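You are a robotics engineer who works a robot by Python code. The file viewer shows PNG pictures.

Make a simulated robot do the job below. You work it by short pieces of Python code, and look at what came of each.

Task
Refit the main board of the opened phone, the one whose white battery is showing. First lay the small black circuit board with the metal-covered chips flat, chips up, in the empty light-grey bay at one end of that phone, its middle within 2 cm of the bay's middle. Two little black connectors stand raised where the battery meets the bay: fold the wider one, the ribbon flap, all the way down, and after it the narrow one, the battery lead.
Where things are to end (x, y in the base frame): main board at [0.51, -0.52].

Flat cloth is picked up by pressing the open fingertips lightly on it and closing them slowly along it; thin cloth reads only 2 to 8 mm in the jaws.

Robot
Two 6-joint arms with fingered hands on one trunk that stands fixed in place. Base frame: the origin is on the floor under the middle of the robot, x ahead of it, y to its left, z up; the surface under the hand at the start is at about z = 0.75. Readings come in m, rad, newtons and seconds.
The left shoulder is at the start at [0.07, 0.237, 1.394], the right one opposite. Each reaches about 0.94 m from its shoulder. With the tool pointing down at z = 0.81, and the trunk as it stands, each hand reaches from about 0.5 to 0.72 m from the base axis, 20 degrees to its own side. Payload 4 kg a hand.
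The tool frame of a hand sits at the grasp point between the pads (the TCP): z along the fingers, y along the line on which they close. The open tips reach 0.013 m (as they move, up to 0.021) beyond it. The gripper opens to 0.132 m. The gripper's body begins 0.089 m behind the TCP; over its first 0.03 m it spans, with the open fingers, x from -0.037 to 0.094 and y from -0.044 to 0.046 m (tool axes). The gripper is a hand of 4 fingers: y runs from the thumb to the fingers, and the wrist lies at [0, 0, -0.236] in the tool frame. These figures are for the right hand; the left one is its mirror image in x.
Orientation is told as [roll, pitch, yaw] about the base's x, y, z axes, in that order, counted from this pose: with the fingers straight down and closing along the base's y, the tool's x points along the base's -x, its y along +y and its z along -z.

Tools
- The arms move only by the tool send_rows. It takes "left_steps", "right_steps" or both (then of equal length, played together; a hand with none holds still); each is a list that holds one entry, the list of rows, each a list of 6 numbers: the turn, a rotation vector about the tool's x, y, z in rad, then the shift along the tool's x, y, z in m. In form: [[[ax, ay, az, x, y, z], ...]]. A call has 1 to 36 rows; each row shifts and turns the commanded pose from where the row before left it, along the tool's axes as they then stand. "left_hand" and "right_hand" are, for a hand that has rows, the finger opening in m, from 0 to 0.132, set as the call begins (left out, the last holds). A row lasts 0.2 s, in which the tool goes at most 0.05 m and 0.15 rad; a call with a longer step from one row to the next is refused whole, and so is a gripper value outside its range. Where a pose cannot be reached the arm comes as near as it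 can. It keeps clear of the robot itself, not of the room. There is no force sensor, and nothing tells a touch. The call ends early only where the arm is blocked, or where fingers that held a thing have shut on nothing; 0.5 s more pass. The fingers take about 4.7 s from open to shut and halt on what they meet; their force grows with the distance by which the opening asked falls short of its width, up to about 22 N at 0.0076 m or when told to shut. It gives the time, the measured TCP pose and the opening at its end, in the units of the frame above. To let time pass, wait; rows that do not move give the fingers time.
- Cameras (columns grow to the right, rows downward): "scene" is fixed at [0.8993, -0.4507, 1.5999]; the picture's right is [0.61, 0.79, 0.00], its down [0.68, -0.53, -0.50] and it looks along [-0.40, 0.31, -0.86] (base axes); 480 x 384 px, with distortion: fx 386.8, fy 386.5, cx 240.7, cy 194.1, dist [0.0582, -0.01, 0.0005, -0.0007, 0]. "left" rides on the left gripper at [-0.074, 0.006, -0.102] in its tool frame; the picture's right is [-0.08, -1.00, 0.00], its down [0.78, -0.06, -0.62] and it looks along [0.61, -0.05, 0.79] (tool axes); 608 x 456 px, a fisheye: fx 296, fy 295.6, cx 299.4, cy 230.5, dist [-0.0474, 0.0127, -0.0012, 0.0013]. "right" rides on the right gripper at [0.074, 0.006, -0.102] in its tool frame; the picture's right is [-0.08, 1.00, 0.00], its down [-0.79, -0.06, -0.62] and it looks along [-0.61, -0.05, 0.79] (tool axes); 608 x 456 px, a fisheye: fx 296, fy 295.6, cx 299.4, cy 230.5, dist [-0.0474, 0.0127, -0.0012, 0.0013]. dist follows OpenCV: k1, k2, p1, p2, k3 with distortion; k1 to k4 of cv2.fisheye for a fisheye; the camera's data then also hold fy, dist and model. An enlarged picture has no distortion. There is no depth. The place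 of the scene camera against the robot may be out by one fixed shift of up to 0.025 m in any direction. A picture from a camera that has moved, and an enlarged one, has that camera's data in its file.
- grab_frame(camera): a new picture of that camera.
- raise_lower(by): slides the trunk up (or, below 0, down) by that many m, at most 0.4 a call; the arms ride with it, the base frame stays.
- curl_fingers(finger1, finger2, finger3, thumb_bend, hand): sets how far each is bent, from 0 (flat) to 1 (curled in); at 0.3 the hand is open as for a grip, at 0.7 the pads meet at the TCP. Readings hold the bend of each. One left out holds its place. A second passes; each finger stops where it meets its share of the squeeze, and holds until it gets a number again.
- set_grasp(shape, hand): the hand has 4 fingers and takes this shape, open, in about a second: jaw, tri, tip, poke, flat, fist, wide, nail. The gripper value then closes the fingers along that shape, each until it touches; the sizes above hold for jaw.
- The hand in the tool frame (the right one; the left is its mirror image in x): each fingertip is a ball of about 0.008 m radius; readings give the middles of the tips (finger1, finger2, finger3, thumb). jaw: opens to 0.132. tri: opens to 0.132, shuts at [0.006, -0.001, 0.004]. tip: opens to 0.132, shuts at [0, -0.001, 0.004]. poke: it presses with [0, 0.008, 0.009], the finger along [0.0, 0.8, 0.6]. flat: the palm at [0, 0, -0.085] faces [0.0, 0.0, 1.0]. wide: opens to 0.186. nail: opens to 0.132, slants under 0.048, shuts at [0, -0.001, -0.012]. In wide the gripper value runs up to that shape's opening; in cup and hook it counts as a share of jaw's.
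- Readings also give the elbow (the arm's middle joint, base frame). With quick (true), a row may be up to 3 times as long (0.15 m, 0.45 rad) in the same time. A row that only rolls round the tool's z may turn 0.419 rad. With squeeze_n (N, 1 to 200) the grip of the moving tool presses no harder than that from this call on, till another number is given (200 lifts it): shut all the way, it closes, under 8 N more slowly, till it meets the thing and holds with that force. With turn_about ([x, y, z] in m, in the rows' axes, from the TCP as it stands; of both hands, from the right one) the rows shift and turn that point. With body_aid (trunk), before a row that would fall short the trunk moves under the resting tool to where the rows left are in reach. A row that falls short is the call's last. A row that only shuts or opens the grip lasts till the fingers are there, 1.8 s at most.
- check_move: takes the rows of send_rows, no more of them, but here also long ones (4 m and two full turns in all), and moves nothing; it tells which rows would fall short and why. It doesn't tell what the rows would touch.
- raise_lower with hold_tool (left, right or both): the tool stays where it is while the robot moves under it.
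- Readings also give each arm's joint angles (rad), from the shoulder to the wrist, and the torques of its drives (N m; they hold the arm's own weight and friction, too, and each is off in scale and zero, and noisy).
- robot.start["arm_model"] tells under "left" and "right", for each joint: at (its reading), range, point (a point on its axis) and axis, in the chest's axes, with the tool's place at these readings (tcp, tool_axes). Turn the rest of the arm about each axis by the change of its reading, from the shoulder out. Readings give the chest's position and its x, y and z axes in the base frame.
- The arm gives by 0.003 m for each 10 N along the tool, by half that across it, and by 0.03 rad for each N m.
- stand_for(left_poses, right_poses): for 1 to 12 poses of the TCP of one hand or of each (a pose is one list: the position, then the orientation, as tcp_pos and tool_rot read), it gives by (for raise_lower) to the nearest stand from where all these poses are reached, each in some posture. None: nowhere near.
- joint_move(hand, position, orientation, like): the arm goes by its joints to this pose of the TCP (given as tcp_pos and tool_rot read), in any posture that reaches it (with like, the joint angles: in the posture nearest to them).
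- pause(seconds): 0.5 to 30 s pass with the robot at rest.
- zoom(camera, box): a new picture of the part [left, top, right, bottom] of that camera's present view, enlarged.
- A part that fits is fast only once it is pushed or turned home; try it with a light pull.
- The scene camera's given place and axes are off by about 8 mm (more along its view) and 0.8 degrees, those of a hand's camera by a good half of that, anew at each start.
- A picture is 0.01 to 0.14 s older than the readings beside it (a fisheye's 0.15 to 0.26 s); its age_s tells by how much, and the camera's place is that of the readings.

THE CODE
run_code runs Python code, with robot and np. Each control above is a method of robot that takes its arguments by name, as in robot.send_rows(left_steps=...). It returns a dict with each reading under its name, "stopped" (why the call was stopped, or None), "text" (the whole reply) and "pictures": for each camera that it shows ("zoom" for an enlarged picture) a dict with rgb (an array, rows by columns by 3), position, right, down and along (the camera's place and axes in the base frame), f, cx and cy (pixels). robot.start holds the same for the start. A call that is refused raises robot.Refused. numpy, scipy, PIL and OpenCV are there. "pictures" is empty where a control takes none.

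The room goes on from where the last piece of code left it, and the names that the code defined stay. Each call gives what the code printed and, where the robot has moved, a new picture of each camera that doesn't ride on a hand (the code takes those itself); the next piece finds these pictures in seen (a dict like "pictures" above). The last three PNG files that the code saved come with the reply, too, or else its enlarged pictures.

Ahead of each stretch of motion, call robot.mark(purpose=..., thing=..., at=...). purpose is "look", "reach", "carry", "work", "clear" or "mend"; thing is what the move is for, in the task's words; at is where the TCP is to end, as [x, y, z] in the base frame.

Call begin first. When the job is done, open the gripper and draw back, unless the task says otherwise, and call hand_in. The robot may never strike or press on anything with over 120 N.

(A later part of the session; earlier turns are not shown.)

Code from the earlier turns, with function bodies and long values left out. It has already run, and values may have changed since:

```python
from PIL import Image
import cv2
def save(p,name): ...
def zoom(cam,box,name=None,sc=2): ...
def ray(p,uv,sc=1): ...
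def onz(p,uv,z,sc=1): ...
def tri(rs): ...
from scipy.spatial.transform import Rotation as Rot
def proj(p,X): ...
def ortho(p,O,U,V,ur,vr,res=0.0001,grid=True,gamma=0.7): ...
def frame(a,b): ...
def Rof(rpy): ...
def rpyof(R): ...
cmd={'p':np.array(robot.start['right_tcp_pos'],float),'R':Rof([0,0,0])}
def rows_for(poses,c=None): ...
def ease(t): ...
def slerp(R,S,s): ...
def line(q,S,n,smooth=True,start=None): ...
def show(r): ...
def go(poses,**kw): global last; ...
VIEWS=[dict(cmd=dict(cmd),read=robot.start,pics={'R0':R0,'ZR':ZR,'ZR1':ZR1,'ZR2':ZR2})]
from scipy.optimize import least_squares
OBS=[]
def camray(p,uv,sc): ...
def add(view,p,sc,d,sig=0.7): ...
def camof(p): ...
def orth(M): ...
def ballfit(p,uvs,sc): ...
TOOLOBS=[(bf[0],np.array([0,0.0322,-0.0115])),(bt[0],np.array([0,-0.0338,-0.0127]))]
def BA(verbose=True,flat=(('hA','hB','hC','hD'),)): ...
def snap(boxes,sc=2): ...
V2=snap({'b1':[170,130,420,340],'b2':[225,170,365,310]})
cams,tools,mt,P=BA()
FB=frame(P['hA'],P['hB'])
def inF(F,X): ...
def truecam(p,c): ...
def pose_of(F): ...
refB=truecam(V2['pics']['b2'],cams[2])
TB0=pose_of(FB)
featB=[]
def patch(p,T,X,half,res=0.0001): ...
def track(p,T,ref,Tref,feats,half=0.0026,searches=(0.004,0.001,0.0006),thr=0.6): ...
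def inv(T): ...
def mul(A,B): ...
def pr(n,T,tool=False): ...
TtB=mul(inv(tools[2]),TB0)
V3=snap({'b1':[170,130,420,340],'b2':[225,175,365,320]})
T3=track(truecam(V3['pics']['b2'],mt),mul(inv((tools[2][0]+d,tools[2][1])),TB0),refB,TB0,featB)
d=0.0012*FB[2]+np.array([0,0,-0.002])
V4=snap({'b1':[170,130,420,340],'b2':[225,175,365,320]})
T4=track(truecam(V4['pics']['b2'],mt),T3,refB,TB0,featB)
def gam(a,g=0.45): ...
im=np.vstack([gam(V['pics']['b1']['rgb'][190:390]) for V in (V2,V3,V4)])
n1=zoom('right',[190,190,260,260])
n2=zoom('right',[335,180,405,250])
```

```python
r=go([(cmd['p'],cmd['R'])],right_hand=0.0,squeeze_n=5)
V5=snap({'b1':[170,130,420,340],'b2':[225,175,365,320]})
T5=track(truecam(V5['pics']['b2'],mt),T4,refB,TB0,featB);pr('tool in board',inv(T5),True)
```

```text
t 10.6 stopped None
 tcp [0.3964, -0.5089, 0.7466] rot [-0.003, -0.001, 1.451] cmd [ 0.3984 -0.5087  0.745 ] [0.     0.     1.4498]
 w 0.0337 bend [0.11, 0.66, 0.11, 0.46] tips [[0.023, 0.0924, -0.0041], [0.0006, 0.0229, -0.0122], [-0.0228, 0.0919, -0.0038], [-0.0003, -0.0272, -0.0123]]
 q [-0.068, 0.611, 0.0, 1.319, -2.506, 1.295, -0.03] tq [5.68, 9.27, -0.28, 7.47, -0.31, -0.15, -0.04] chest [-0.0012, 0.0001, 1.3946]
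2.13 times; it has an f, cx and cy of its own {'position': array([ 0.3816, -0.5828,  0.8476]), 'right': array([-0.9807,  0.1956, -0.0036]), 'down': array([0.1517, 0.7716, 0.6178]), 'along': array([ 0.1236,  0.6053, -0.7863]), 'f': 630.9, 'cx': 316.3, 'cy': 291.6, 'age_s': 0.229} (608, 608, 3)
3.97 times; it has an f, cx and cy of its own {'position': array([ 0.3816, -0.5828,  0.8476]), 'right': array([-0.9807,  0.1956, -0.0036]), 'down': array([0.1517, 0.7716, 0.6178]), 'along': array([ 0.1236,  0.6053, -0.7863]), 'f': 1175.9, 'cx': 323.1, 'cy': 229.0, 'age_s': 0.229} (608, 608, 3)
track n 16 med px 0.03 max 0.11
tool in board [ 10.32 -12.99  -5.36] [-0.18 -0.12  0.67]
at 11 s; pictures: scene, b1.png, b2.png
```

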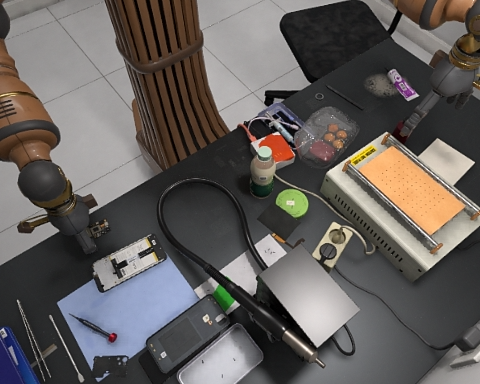

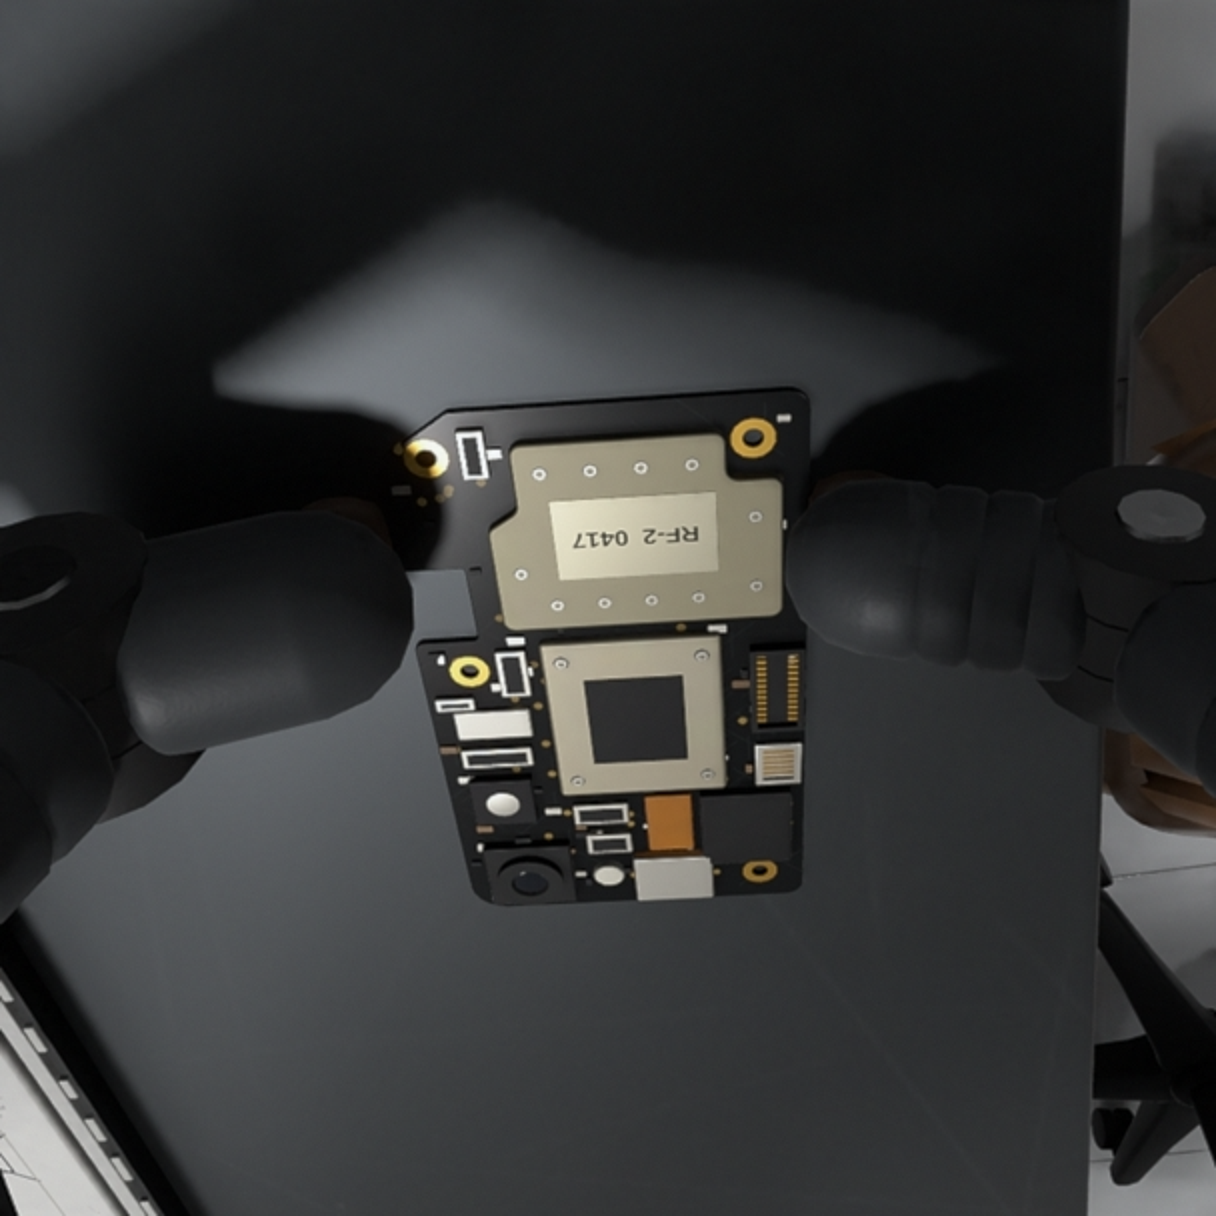

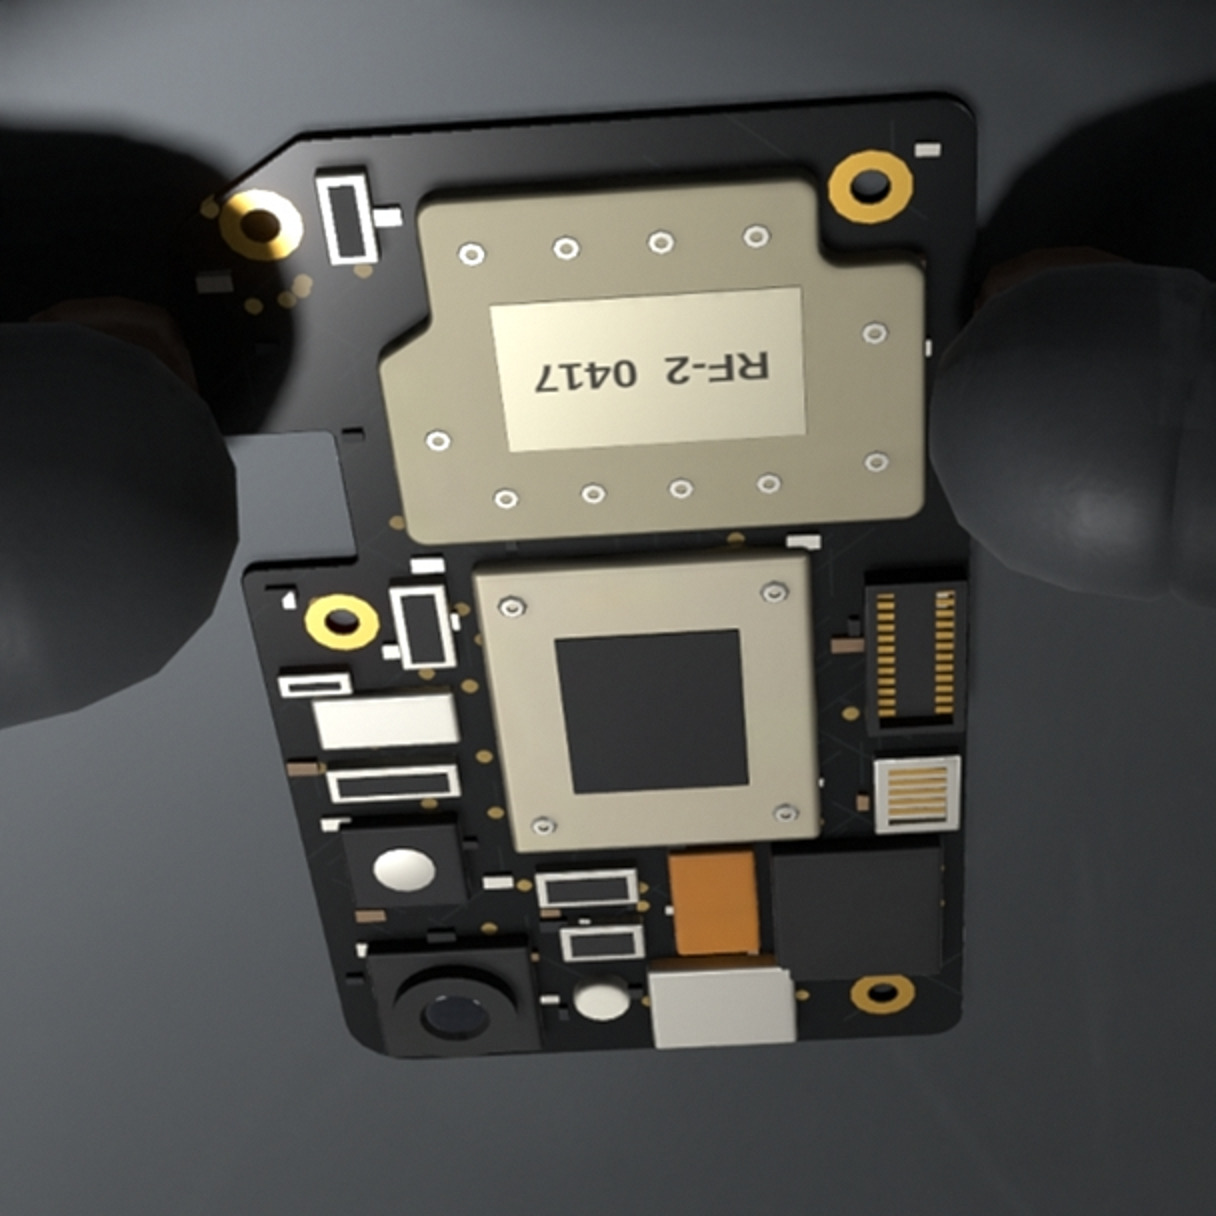

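```python
r=robot.curl_fingers(finger1=0.0,finger3=0.0,hand='right');last=r;show(r);print(r['text'][-600:])
V6=snap({'b1':[170,130,420,340],'b2':[225,175,365,320]})
T6=track(truecam(V6['pics']['b2'],mt),T5,refB,TB0,featB);pr('tool in board',inv(T6),True)
Image.fromarray(np.hstack([V5['pics']['R']['rgb'],V6['pics']['R']['rgb']])).save('cmp.png')
```

```text
t 11.6 stopped None
 tcp [0.4003, -0.5073, 0.7462] rot [-0.001, -0.001, 1.451] cmd [ 0.3984 -0.5087  0.745 ] [0.     0.     1.4498]
 w 0.1037 bend [0.14, 0.66, 0.14, 0.46] tips [[0.0236, 0.0894, -0.0008], [-0.0007, 0.024, -0.0125], [-0.0222, 0.089, -0.0009], [-0.0003, -0.0272, -0.0123]]
 q [-0.066, 0.611, 0.0, 1.318, -2.505, 1.295, -0.03] tq [4.44, 9.96, -0.28, 7.09, -0.21, 0.16, 0.07] chest [-0.0002, 0.0005, 1.3931]
462]
right_tool_rot: [-0.001, -0.001, 1.451]
right_gripper_width: 0.1037
right_shape: fingers
right_bend: [0.14, 0.66, 0.14, 0.46]
right_fingertips: [[0.0236, 0.0894, -0.0008], [-0.0007, 0.024, -0.0125], [-0.0222, 0.089, -0.0009], [-0.0003, -0.0272, -0.0123]]
right_joint angles: [-0.066, 0.611, 0.0, 1.318, -2.505, 1.295, -0.03]
right_joint torques: [4.44, 9.96, -0.28, 7.09, -0.21, 0.16, 0.07]
right_elbow: [0.0818, -0.4415, 1.1002]
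trunk travel left (down, up): [-0.877, 0.063]
chest position: [-0.0002, 0.0005, 1.3931]
chest axes: [[1.0, 0.0008, 0.0], [-0.0008, 1.0, -0.0002], [0.0, 0.0002, 1.0]]
2.13 times; it has an f, cx and cy of its own {'position': array([ 0.385 , -0.582 ,  0.8468]), 'right': array([-0.9807,  0.1953, -0.001 ]), 'down': array([0.1529, 0.7709, 0.6183]), 'along': array([ 0.1215,  0.6063, -0.7859]), 'f': 630.9, 'cx': 316.3, 'cy': 291.6, 'age_s': 0.24} (608, 608, 3)
3.97 times; it has an f, cx and cy of its own {'position': array([ 0.385 , -0.582 ,  0.8468]), 'right': array([-0.9807,  0.1953, -0.001 ]), 'down': array([0.1529, 0.7709, 0.6183]), 'along': array([ 0.1215,  0.6063, -0.7859]), 'f': 1175.9, 'cx': 323.1, 'cy': 229.0, 'age_s': 0.24} (608, 608, 3)
track n 16 med px 0.03 max 0.1
tool in board [ 10.36 -13.53  -5.15] [-0.05 -0.05  0.56]
at 12 s; pictures: scene, b1.png, b2.png, cmp.png
```

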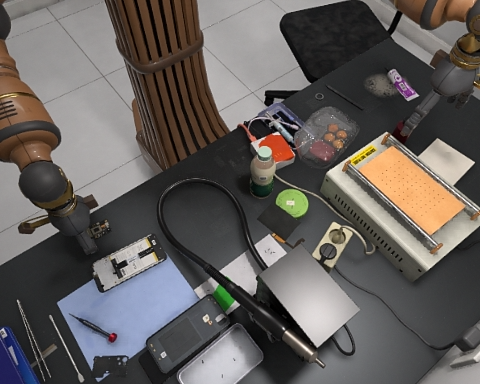

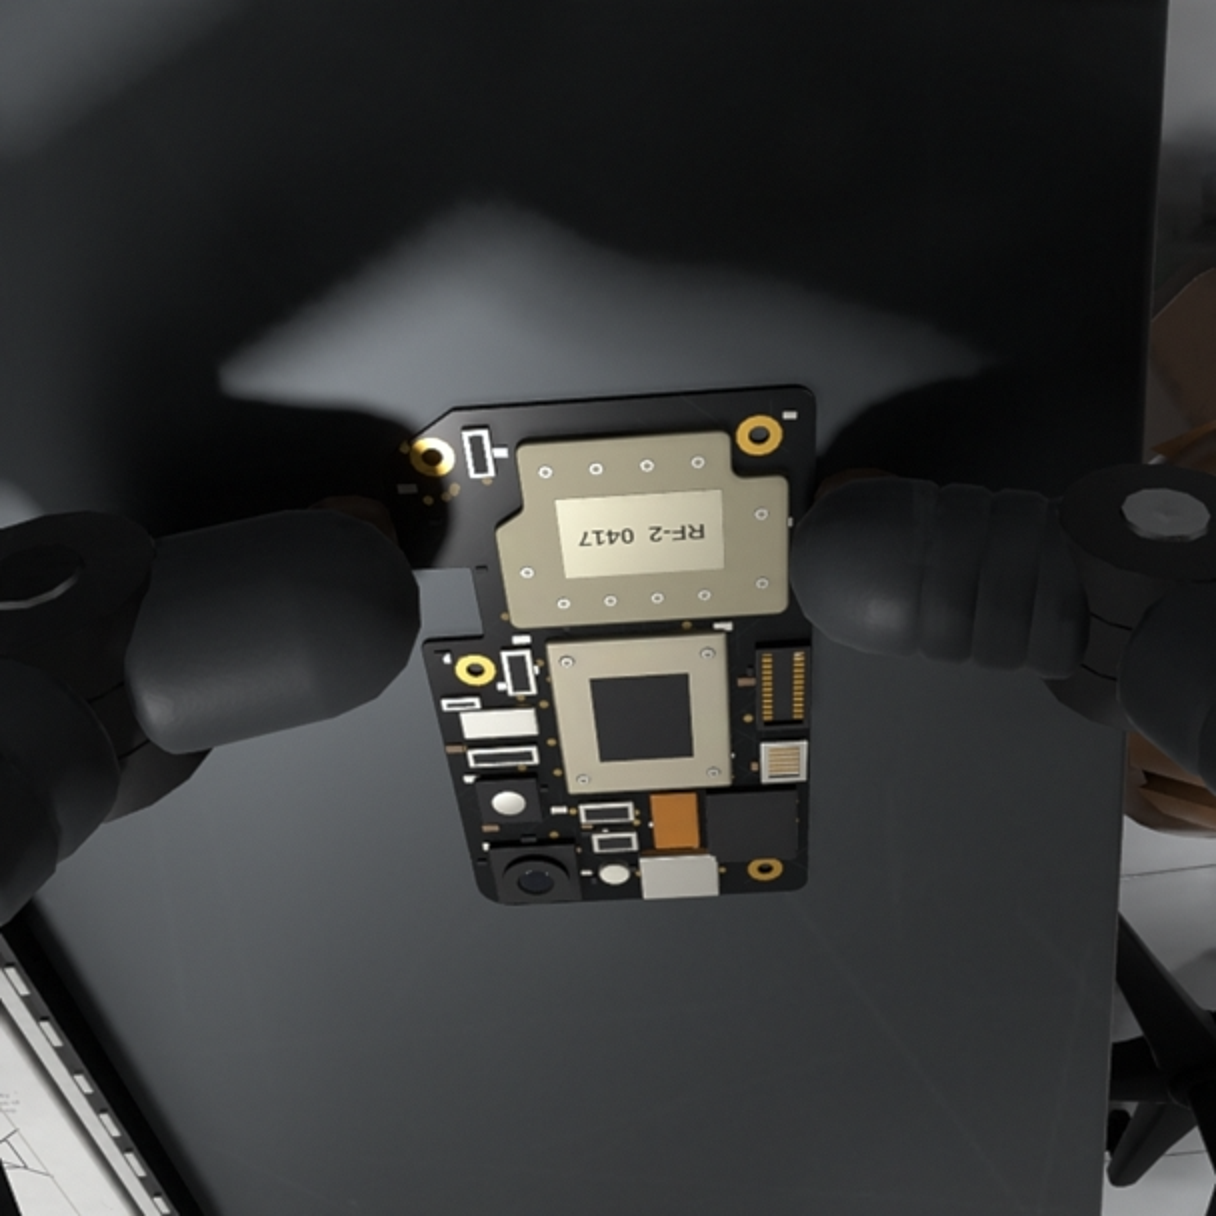

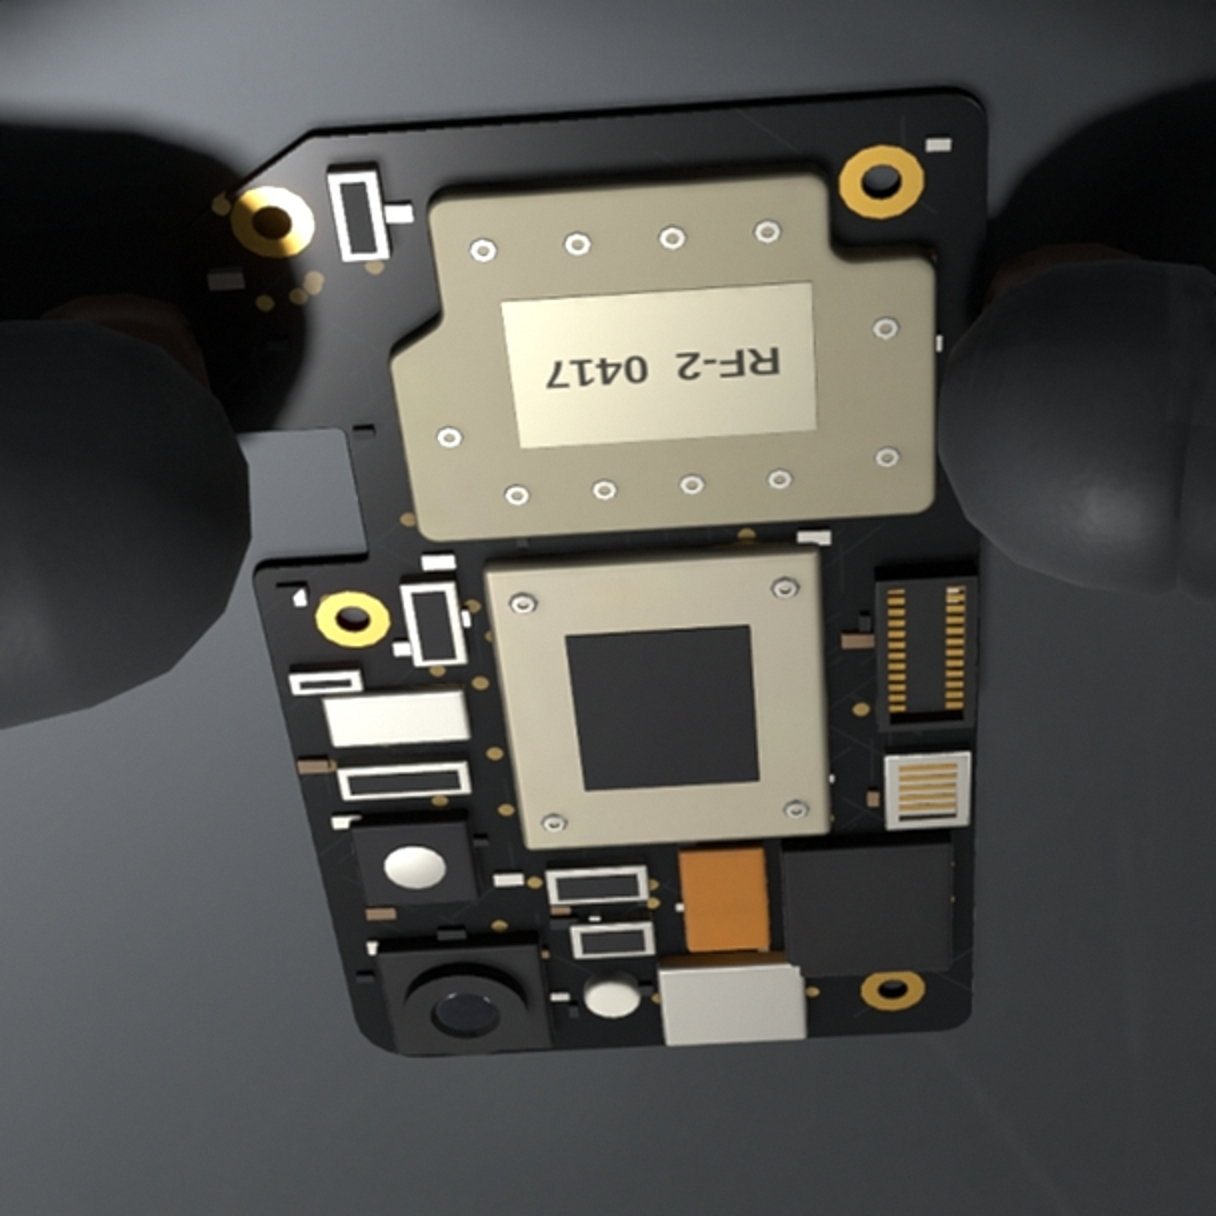

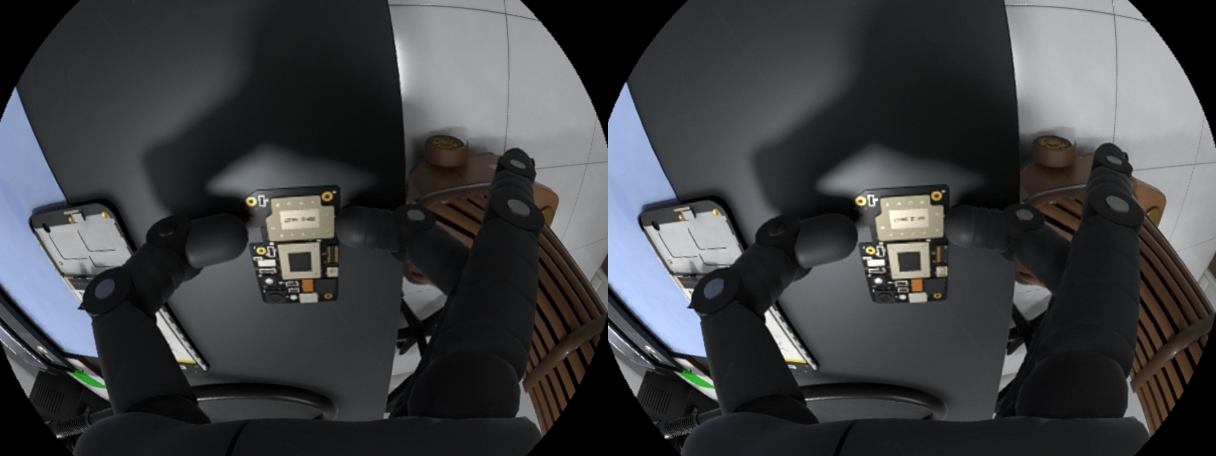

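```python
FP=frame(P['bA'],P['bB']);TP0=pose_of(FP)
at=FP[0]+0.0103*FP[1]-0.015*FP[2]
robot.mark(purpose='carry',thing='main board',at=[float(at[0]),float(at[1]),0.757])
p0=cmd['p'].copy()
r=go([(p0+np.array([0,0,h]),cmd['R']) for h in (0.0005,0.003,0.008,0.014)],right_hand=0.0,squeeze_n=5)
print(r['right_shape'])
V7=snap({'b1':[170,130,420,340],'b2':[225,175,365,320]})
T7=track(truecam(V7['pics']['b2'],mt),T6,refB,TB0,featB);pr('tool in board',inv(T7),True)
ZS2=zoom('scene',[50,195,130,259],'zs2.png',3)
```

```text
t 12.9 stopped None
 tcp [0.399, -0.5062, 0.7593] rot [-0.002, -0.001, 1.45] cmd [ 0.3984 -0.5087  0.759 ] [0.     0.     1.4498]
 w 0.032 bend [0.18, 0.65, 0.18, 0.47] tips [[0.0231, 0.086, 0.0], [-0.0003, 0.0241, -0.0106], [-0.0226, 0.0857, -0.0007], [0.0007, -0.0257, -0.0132]]
 q [-0.084, 0.632, 0.0, 1.367, -2.491, 1.321, -0.003] tq [5.71, 10.66, -0.17, 8.28, -0.11, 0.09, -0.01] chest [0.0002, 0.0001, 1.393]
nail
2.13 times; it has an f, cx and cy of its own {'position': array([ 0.3842, -0.5796,  0.8604]), 'right': array([-0.9806,  0.1959, -0.0011]), 'down': array([0.1536, 0.7725, 0.6162]), 'along': array([ 0.1215,  0.6041, -0.7876]), 'f': 630.9, 'cx': 316.3, 'cy': 291.6, 'age_s': 0.218} (608, 608, 3)
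3.97 times; it has an f, cx and cy of its own {'position': array([ 0.3842, -0.5796,  0.8604]), 'right': array([-0.9806,  0.1959, -0.0011]), 'down': array([0.1536, 0.7725, 0.6162]), 'along': array([ 0.1215,  0.6041, -0.7876]), 'f': 1175.9, 'cx': 323.1, 'cy': 229.0, 'age_s': 0.218} (608, 608, 3)
track n 16 med px 0.05 max 0.19
tool in board [ 10.48 -13.85  -4.34] [ 1.17 -0.73  0.45]
6.04 times; it has an f, cx and cy of its own {'position': array([ 0.8993, -0.4507,  1.5999]), 'right': array([0.612 , 0.7909, 0.    ]), 'down': array([ 0.684 , -0.5293, -0.5021]), 'along': array([-0.3971,  0.3073, -0.8648]), 'f': 2335.0, 'cx': 1139.2, 'cy': -5.4, 'age_s': 0.089} (384, 480, 3)
at 13 s; pictures: scene, b1.png, b2.png, zs2.png
```

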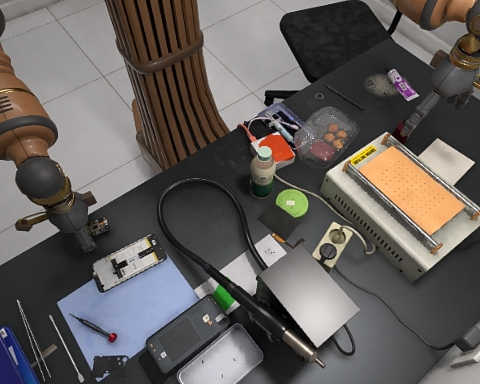

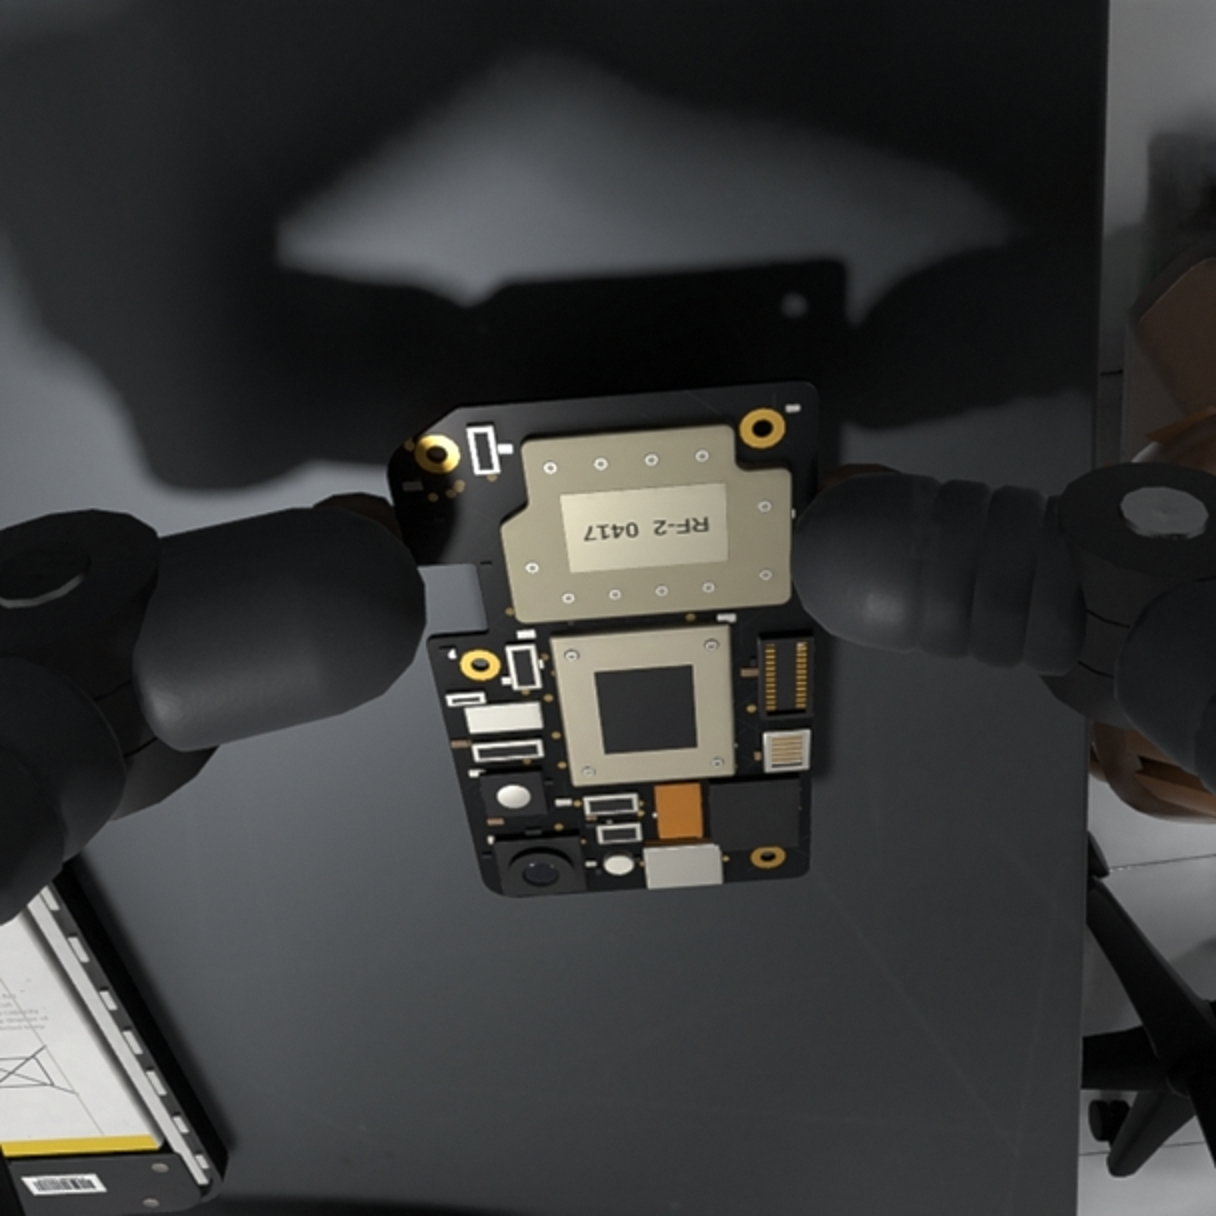

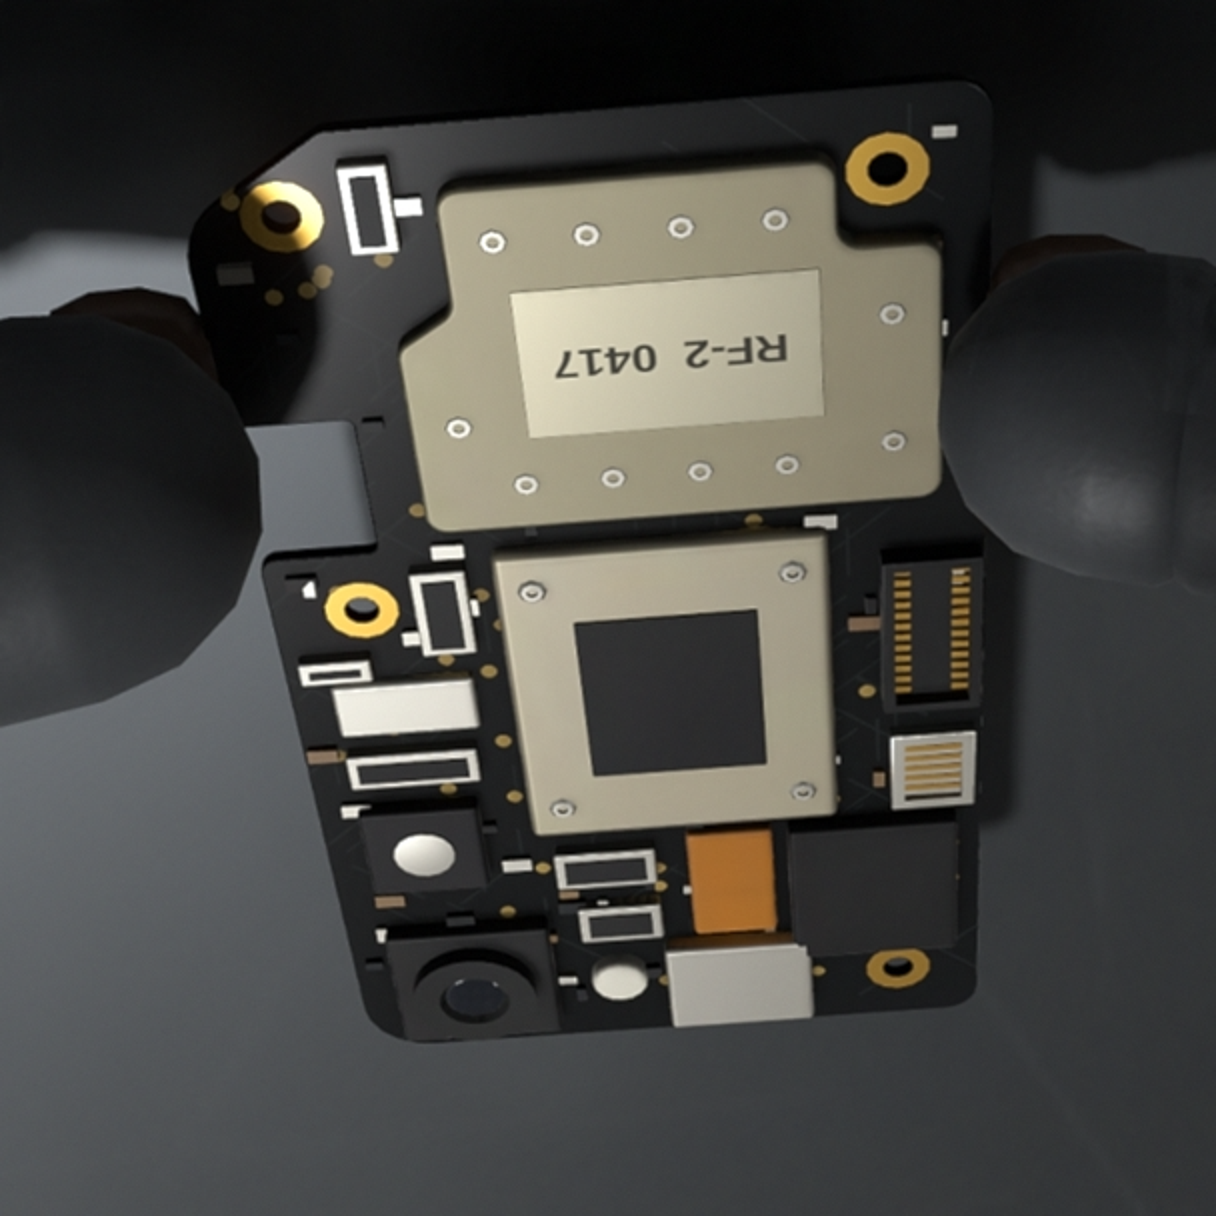

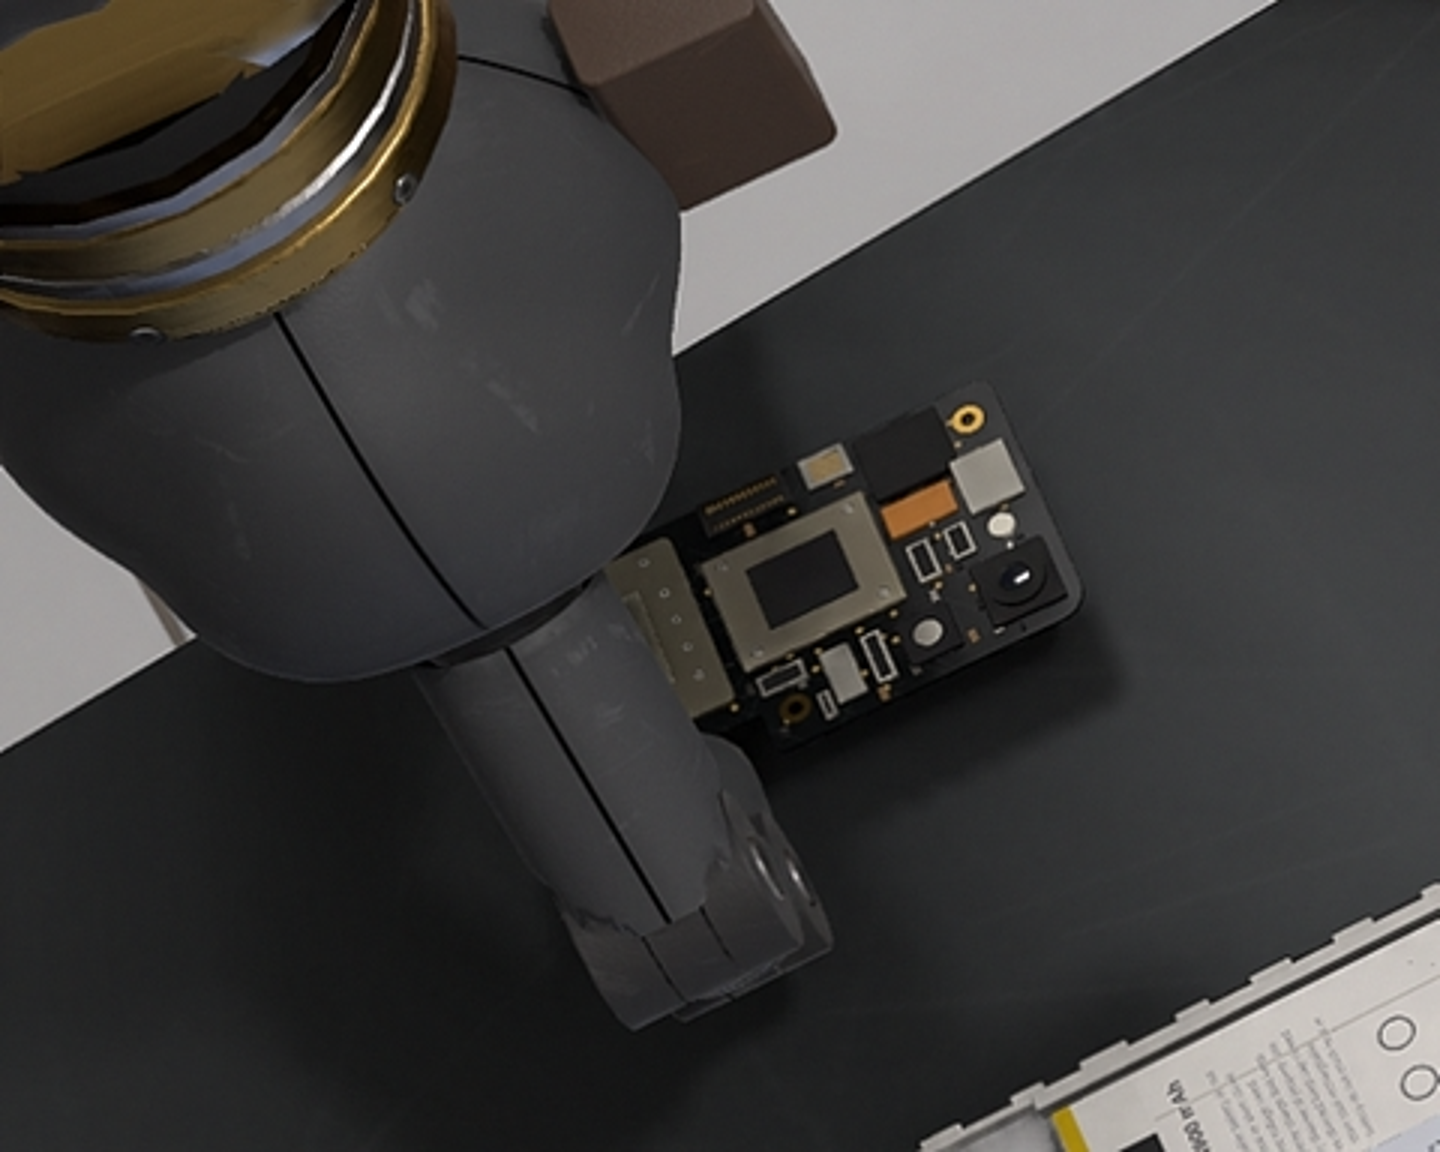

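```python
def board_at(du,dv,h,roll=0,pitch=0,yaw=0,TP=None):
    # pose of the board whose pinch middle (top face) is h mm over the bay floor
    TP=TP or TP0
    c=np.array([0.0105,-0.0147,0]);R=Rot.from_euler('xyz',np.radians([roll,pitch,yaw])).as_matrix()
    return mul(TP,(c+np.array([du,dv,h])/1000-R@c,R))
H=mul(board_at(-1.5,-3.5,16,3.5,2.0),inv(T7));pr('hover',H,True)
p0,Rs=cmd['p'].copy(),cmd['R'].copy()
n=24;poses=[]
for i in range(1,n+1):
    t=i/n
    sxy=ease((t-0.06)/0.80);sr=ease((t-0.02)/0.75)
    z=p0[2]+(0.792-p0[2])*ease(t/0.3)+(H[0][2]-0.792)*ease((t-0.66)/0.34)
    q=p0+(H[0]-p0)*sxy;q[2]=z;poses.append((q,slerp(Rs,H[1],sr)))
rows=np.array(rows_for(poses));print(np.linalg.norm(rows[:,:3],axis=1).max(),np.linalg.norm(rows[:,3:],axis=1).max())
for T in poses[8::2]:
    B=mul(inv(TP0),mul(T,T7));F=mul(inv(TP0),T)
    print(((B[0]+B[1]@[0.064,0.005,-0.001])*1000).round(1),((F[0]+F[1]@[-0.023,0.086,0.008])*1000).round(1),((F[0]+F[1]@[0,0.024,-0.011])*1000).round(1))
c=robot.check_move(right_steps=[rows.tolist()]);print(c['text'])
if 'every row is in reach' in c['text']:
    r=go(poses)
    V8=snap({'b1':[190,120,440,340],'b2':[225,150,385,320]})
    T8=track(truecam(V8['pics']['b2'],mt),T7,refB,TB0,featB);pr('tool in board',inv(T8),True)
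    ZS8=zoom('scene',[80,240,150,296],'zs2.png',3)
```

```text
hover [ 490.32 -523.32  765.14] [ 4.69  1.25 -6.59]
0.13662487805637266 0.007587085783815755
[-31.6  37.6  42. ] [-102.9   59.1   34.3] [-70.7   0.5  50.6]
[-3.3 29.5 42. ] [-66.4  69.3  35.5] [-50.9   4.   50.9]
[21.6 19.1 41.8] [-30.   73.1  36.4] [-30.6   5.9  51.2]
[40.9  9.5 41.5] [ 0.5 72.4 36.9] [-12.8   6.4  51.4]
[54.   3.2 39.9] [20.9 70.3 35.8] [ 0.3  6.2 50.2]
[60.8  1.6 32.4] [29.5 69.5 28.4] [ 7.3  6.  42.7]
[62.5  1.5 22.3] [31.2 69.4 18.3] [ 9.   5.9 32.7]
[62.5  1.5 15.3] [31.2 69.4 11.3] [ 9.   5.9 25.6]
every row is in reach
right fingertips at the last pose, as now bent (base frame): [[0.477, -0.435, 0.772], [0.492, -0.5, 0.778], [0.522, -0.44, 0.771], [0.487, -0.549, 0.776]]
t 17.9 stopped None
 tcp [0.4904, -0.5221, 0.7645] rot [0.082, 0.023, -0.114] cmd [ 0.4903 -0.5233  0.7651] [ 0.0818  0.0218 -0.1151]
 w 0.0321 bend [0.22, 0.65, 0.22, 0.47] tips [[0.0235, 0.0827, 0.003], [-0.0003, 0.0241, -0.0106], [-0.0224, 0.0827, 0.0017], [0.0007, -0.0257, -0.0132]]
 q [0.3, 0.548, 0.0, 0.935, -2.525, 1.361, 1.344] tq [9.31, 10.54, -0.26, 9.63, -0.06, 0.1, 0.09] chest [0.0002, 0.0002, 1.3931]
2.12 times; it has an f, cx and cy of its own {'position': array([ 0.4196, -0.5172,  0.8673]), 'right': array([0.192 , 0.9782, 0.0796]), 'down': array([ 0.7807, -0.2014,  0.5915]), 'along': array([ 0.5946, -0.0514, -0.8023]), 'f': 628.0, 'cx': 259.8, 'cy': 305.2, 'age_s': 0.245} (608, 608, 3)
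3.34 times; it has an f, cx and cy of its own {'position': array([ 0.4196, -0.5172,  0.8673]), 'right': array([0.192 , 0.9782, 0.0796]), 'down': array([ 0.7807, -0.2014,  0.5915]), 'along': array([ 0.5946, -0.0514, -0.8023]), 'f': 989.0, 'cx': 282.5, 'cy': 286.5, 'age_s': 0.245} (608, 608, 3)
track n 17 med px 0.14 max 1.35
tool in board [ 10.58 -13.81  -4.36] [ 0.96 -1.02  0.36]
6.89 times; it has an f, cx and cy of its own {'position': array([ 0.8993, -0.4507,  1.5999]), 'right': array([0.612 , 0.7909, 0.    ]), 'down': array([ 0.684 , -0.5293, -0.5021]), 'along': array([-0.3971,  0.3073, -0.8648]), 'f': 2663.7, 'cx': 1096.7, 'cy': -312.9, 'age_s': 0.049} (384, 480, 3)
at 18 s; pictures: scene, b1.png, b2.png, zs2.png
```

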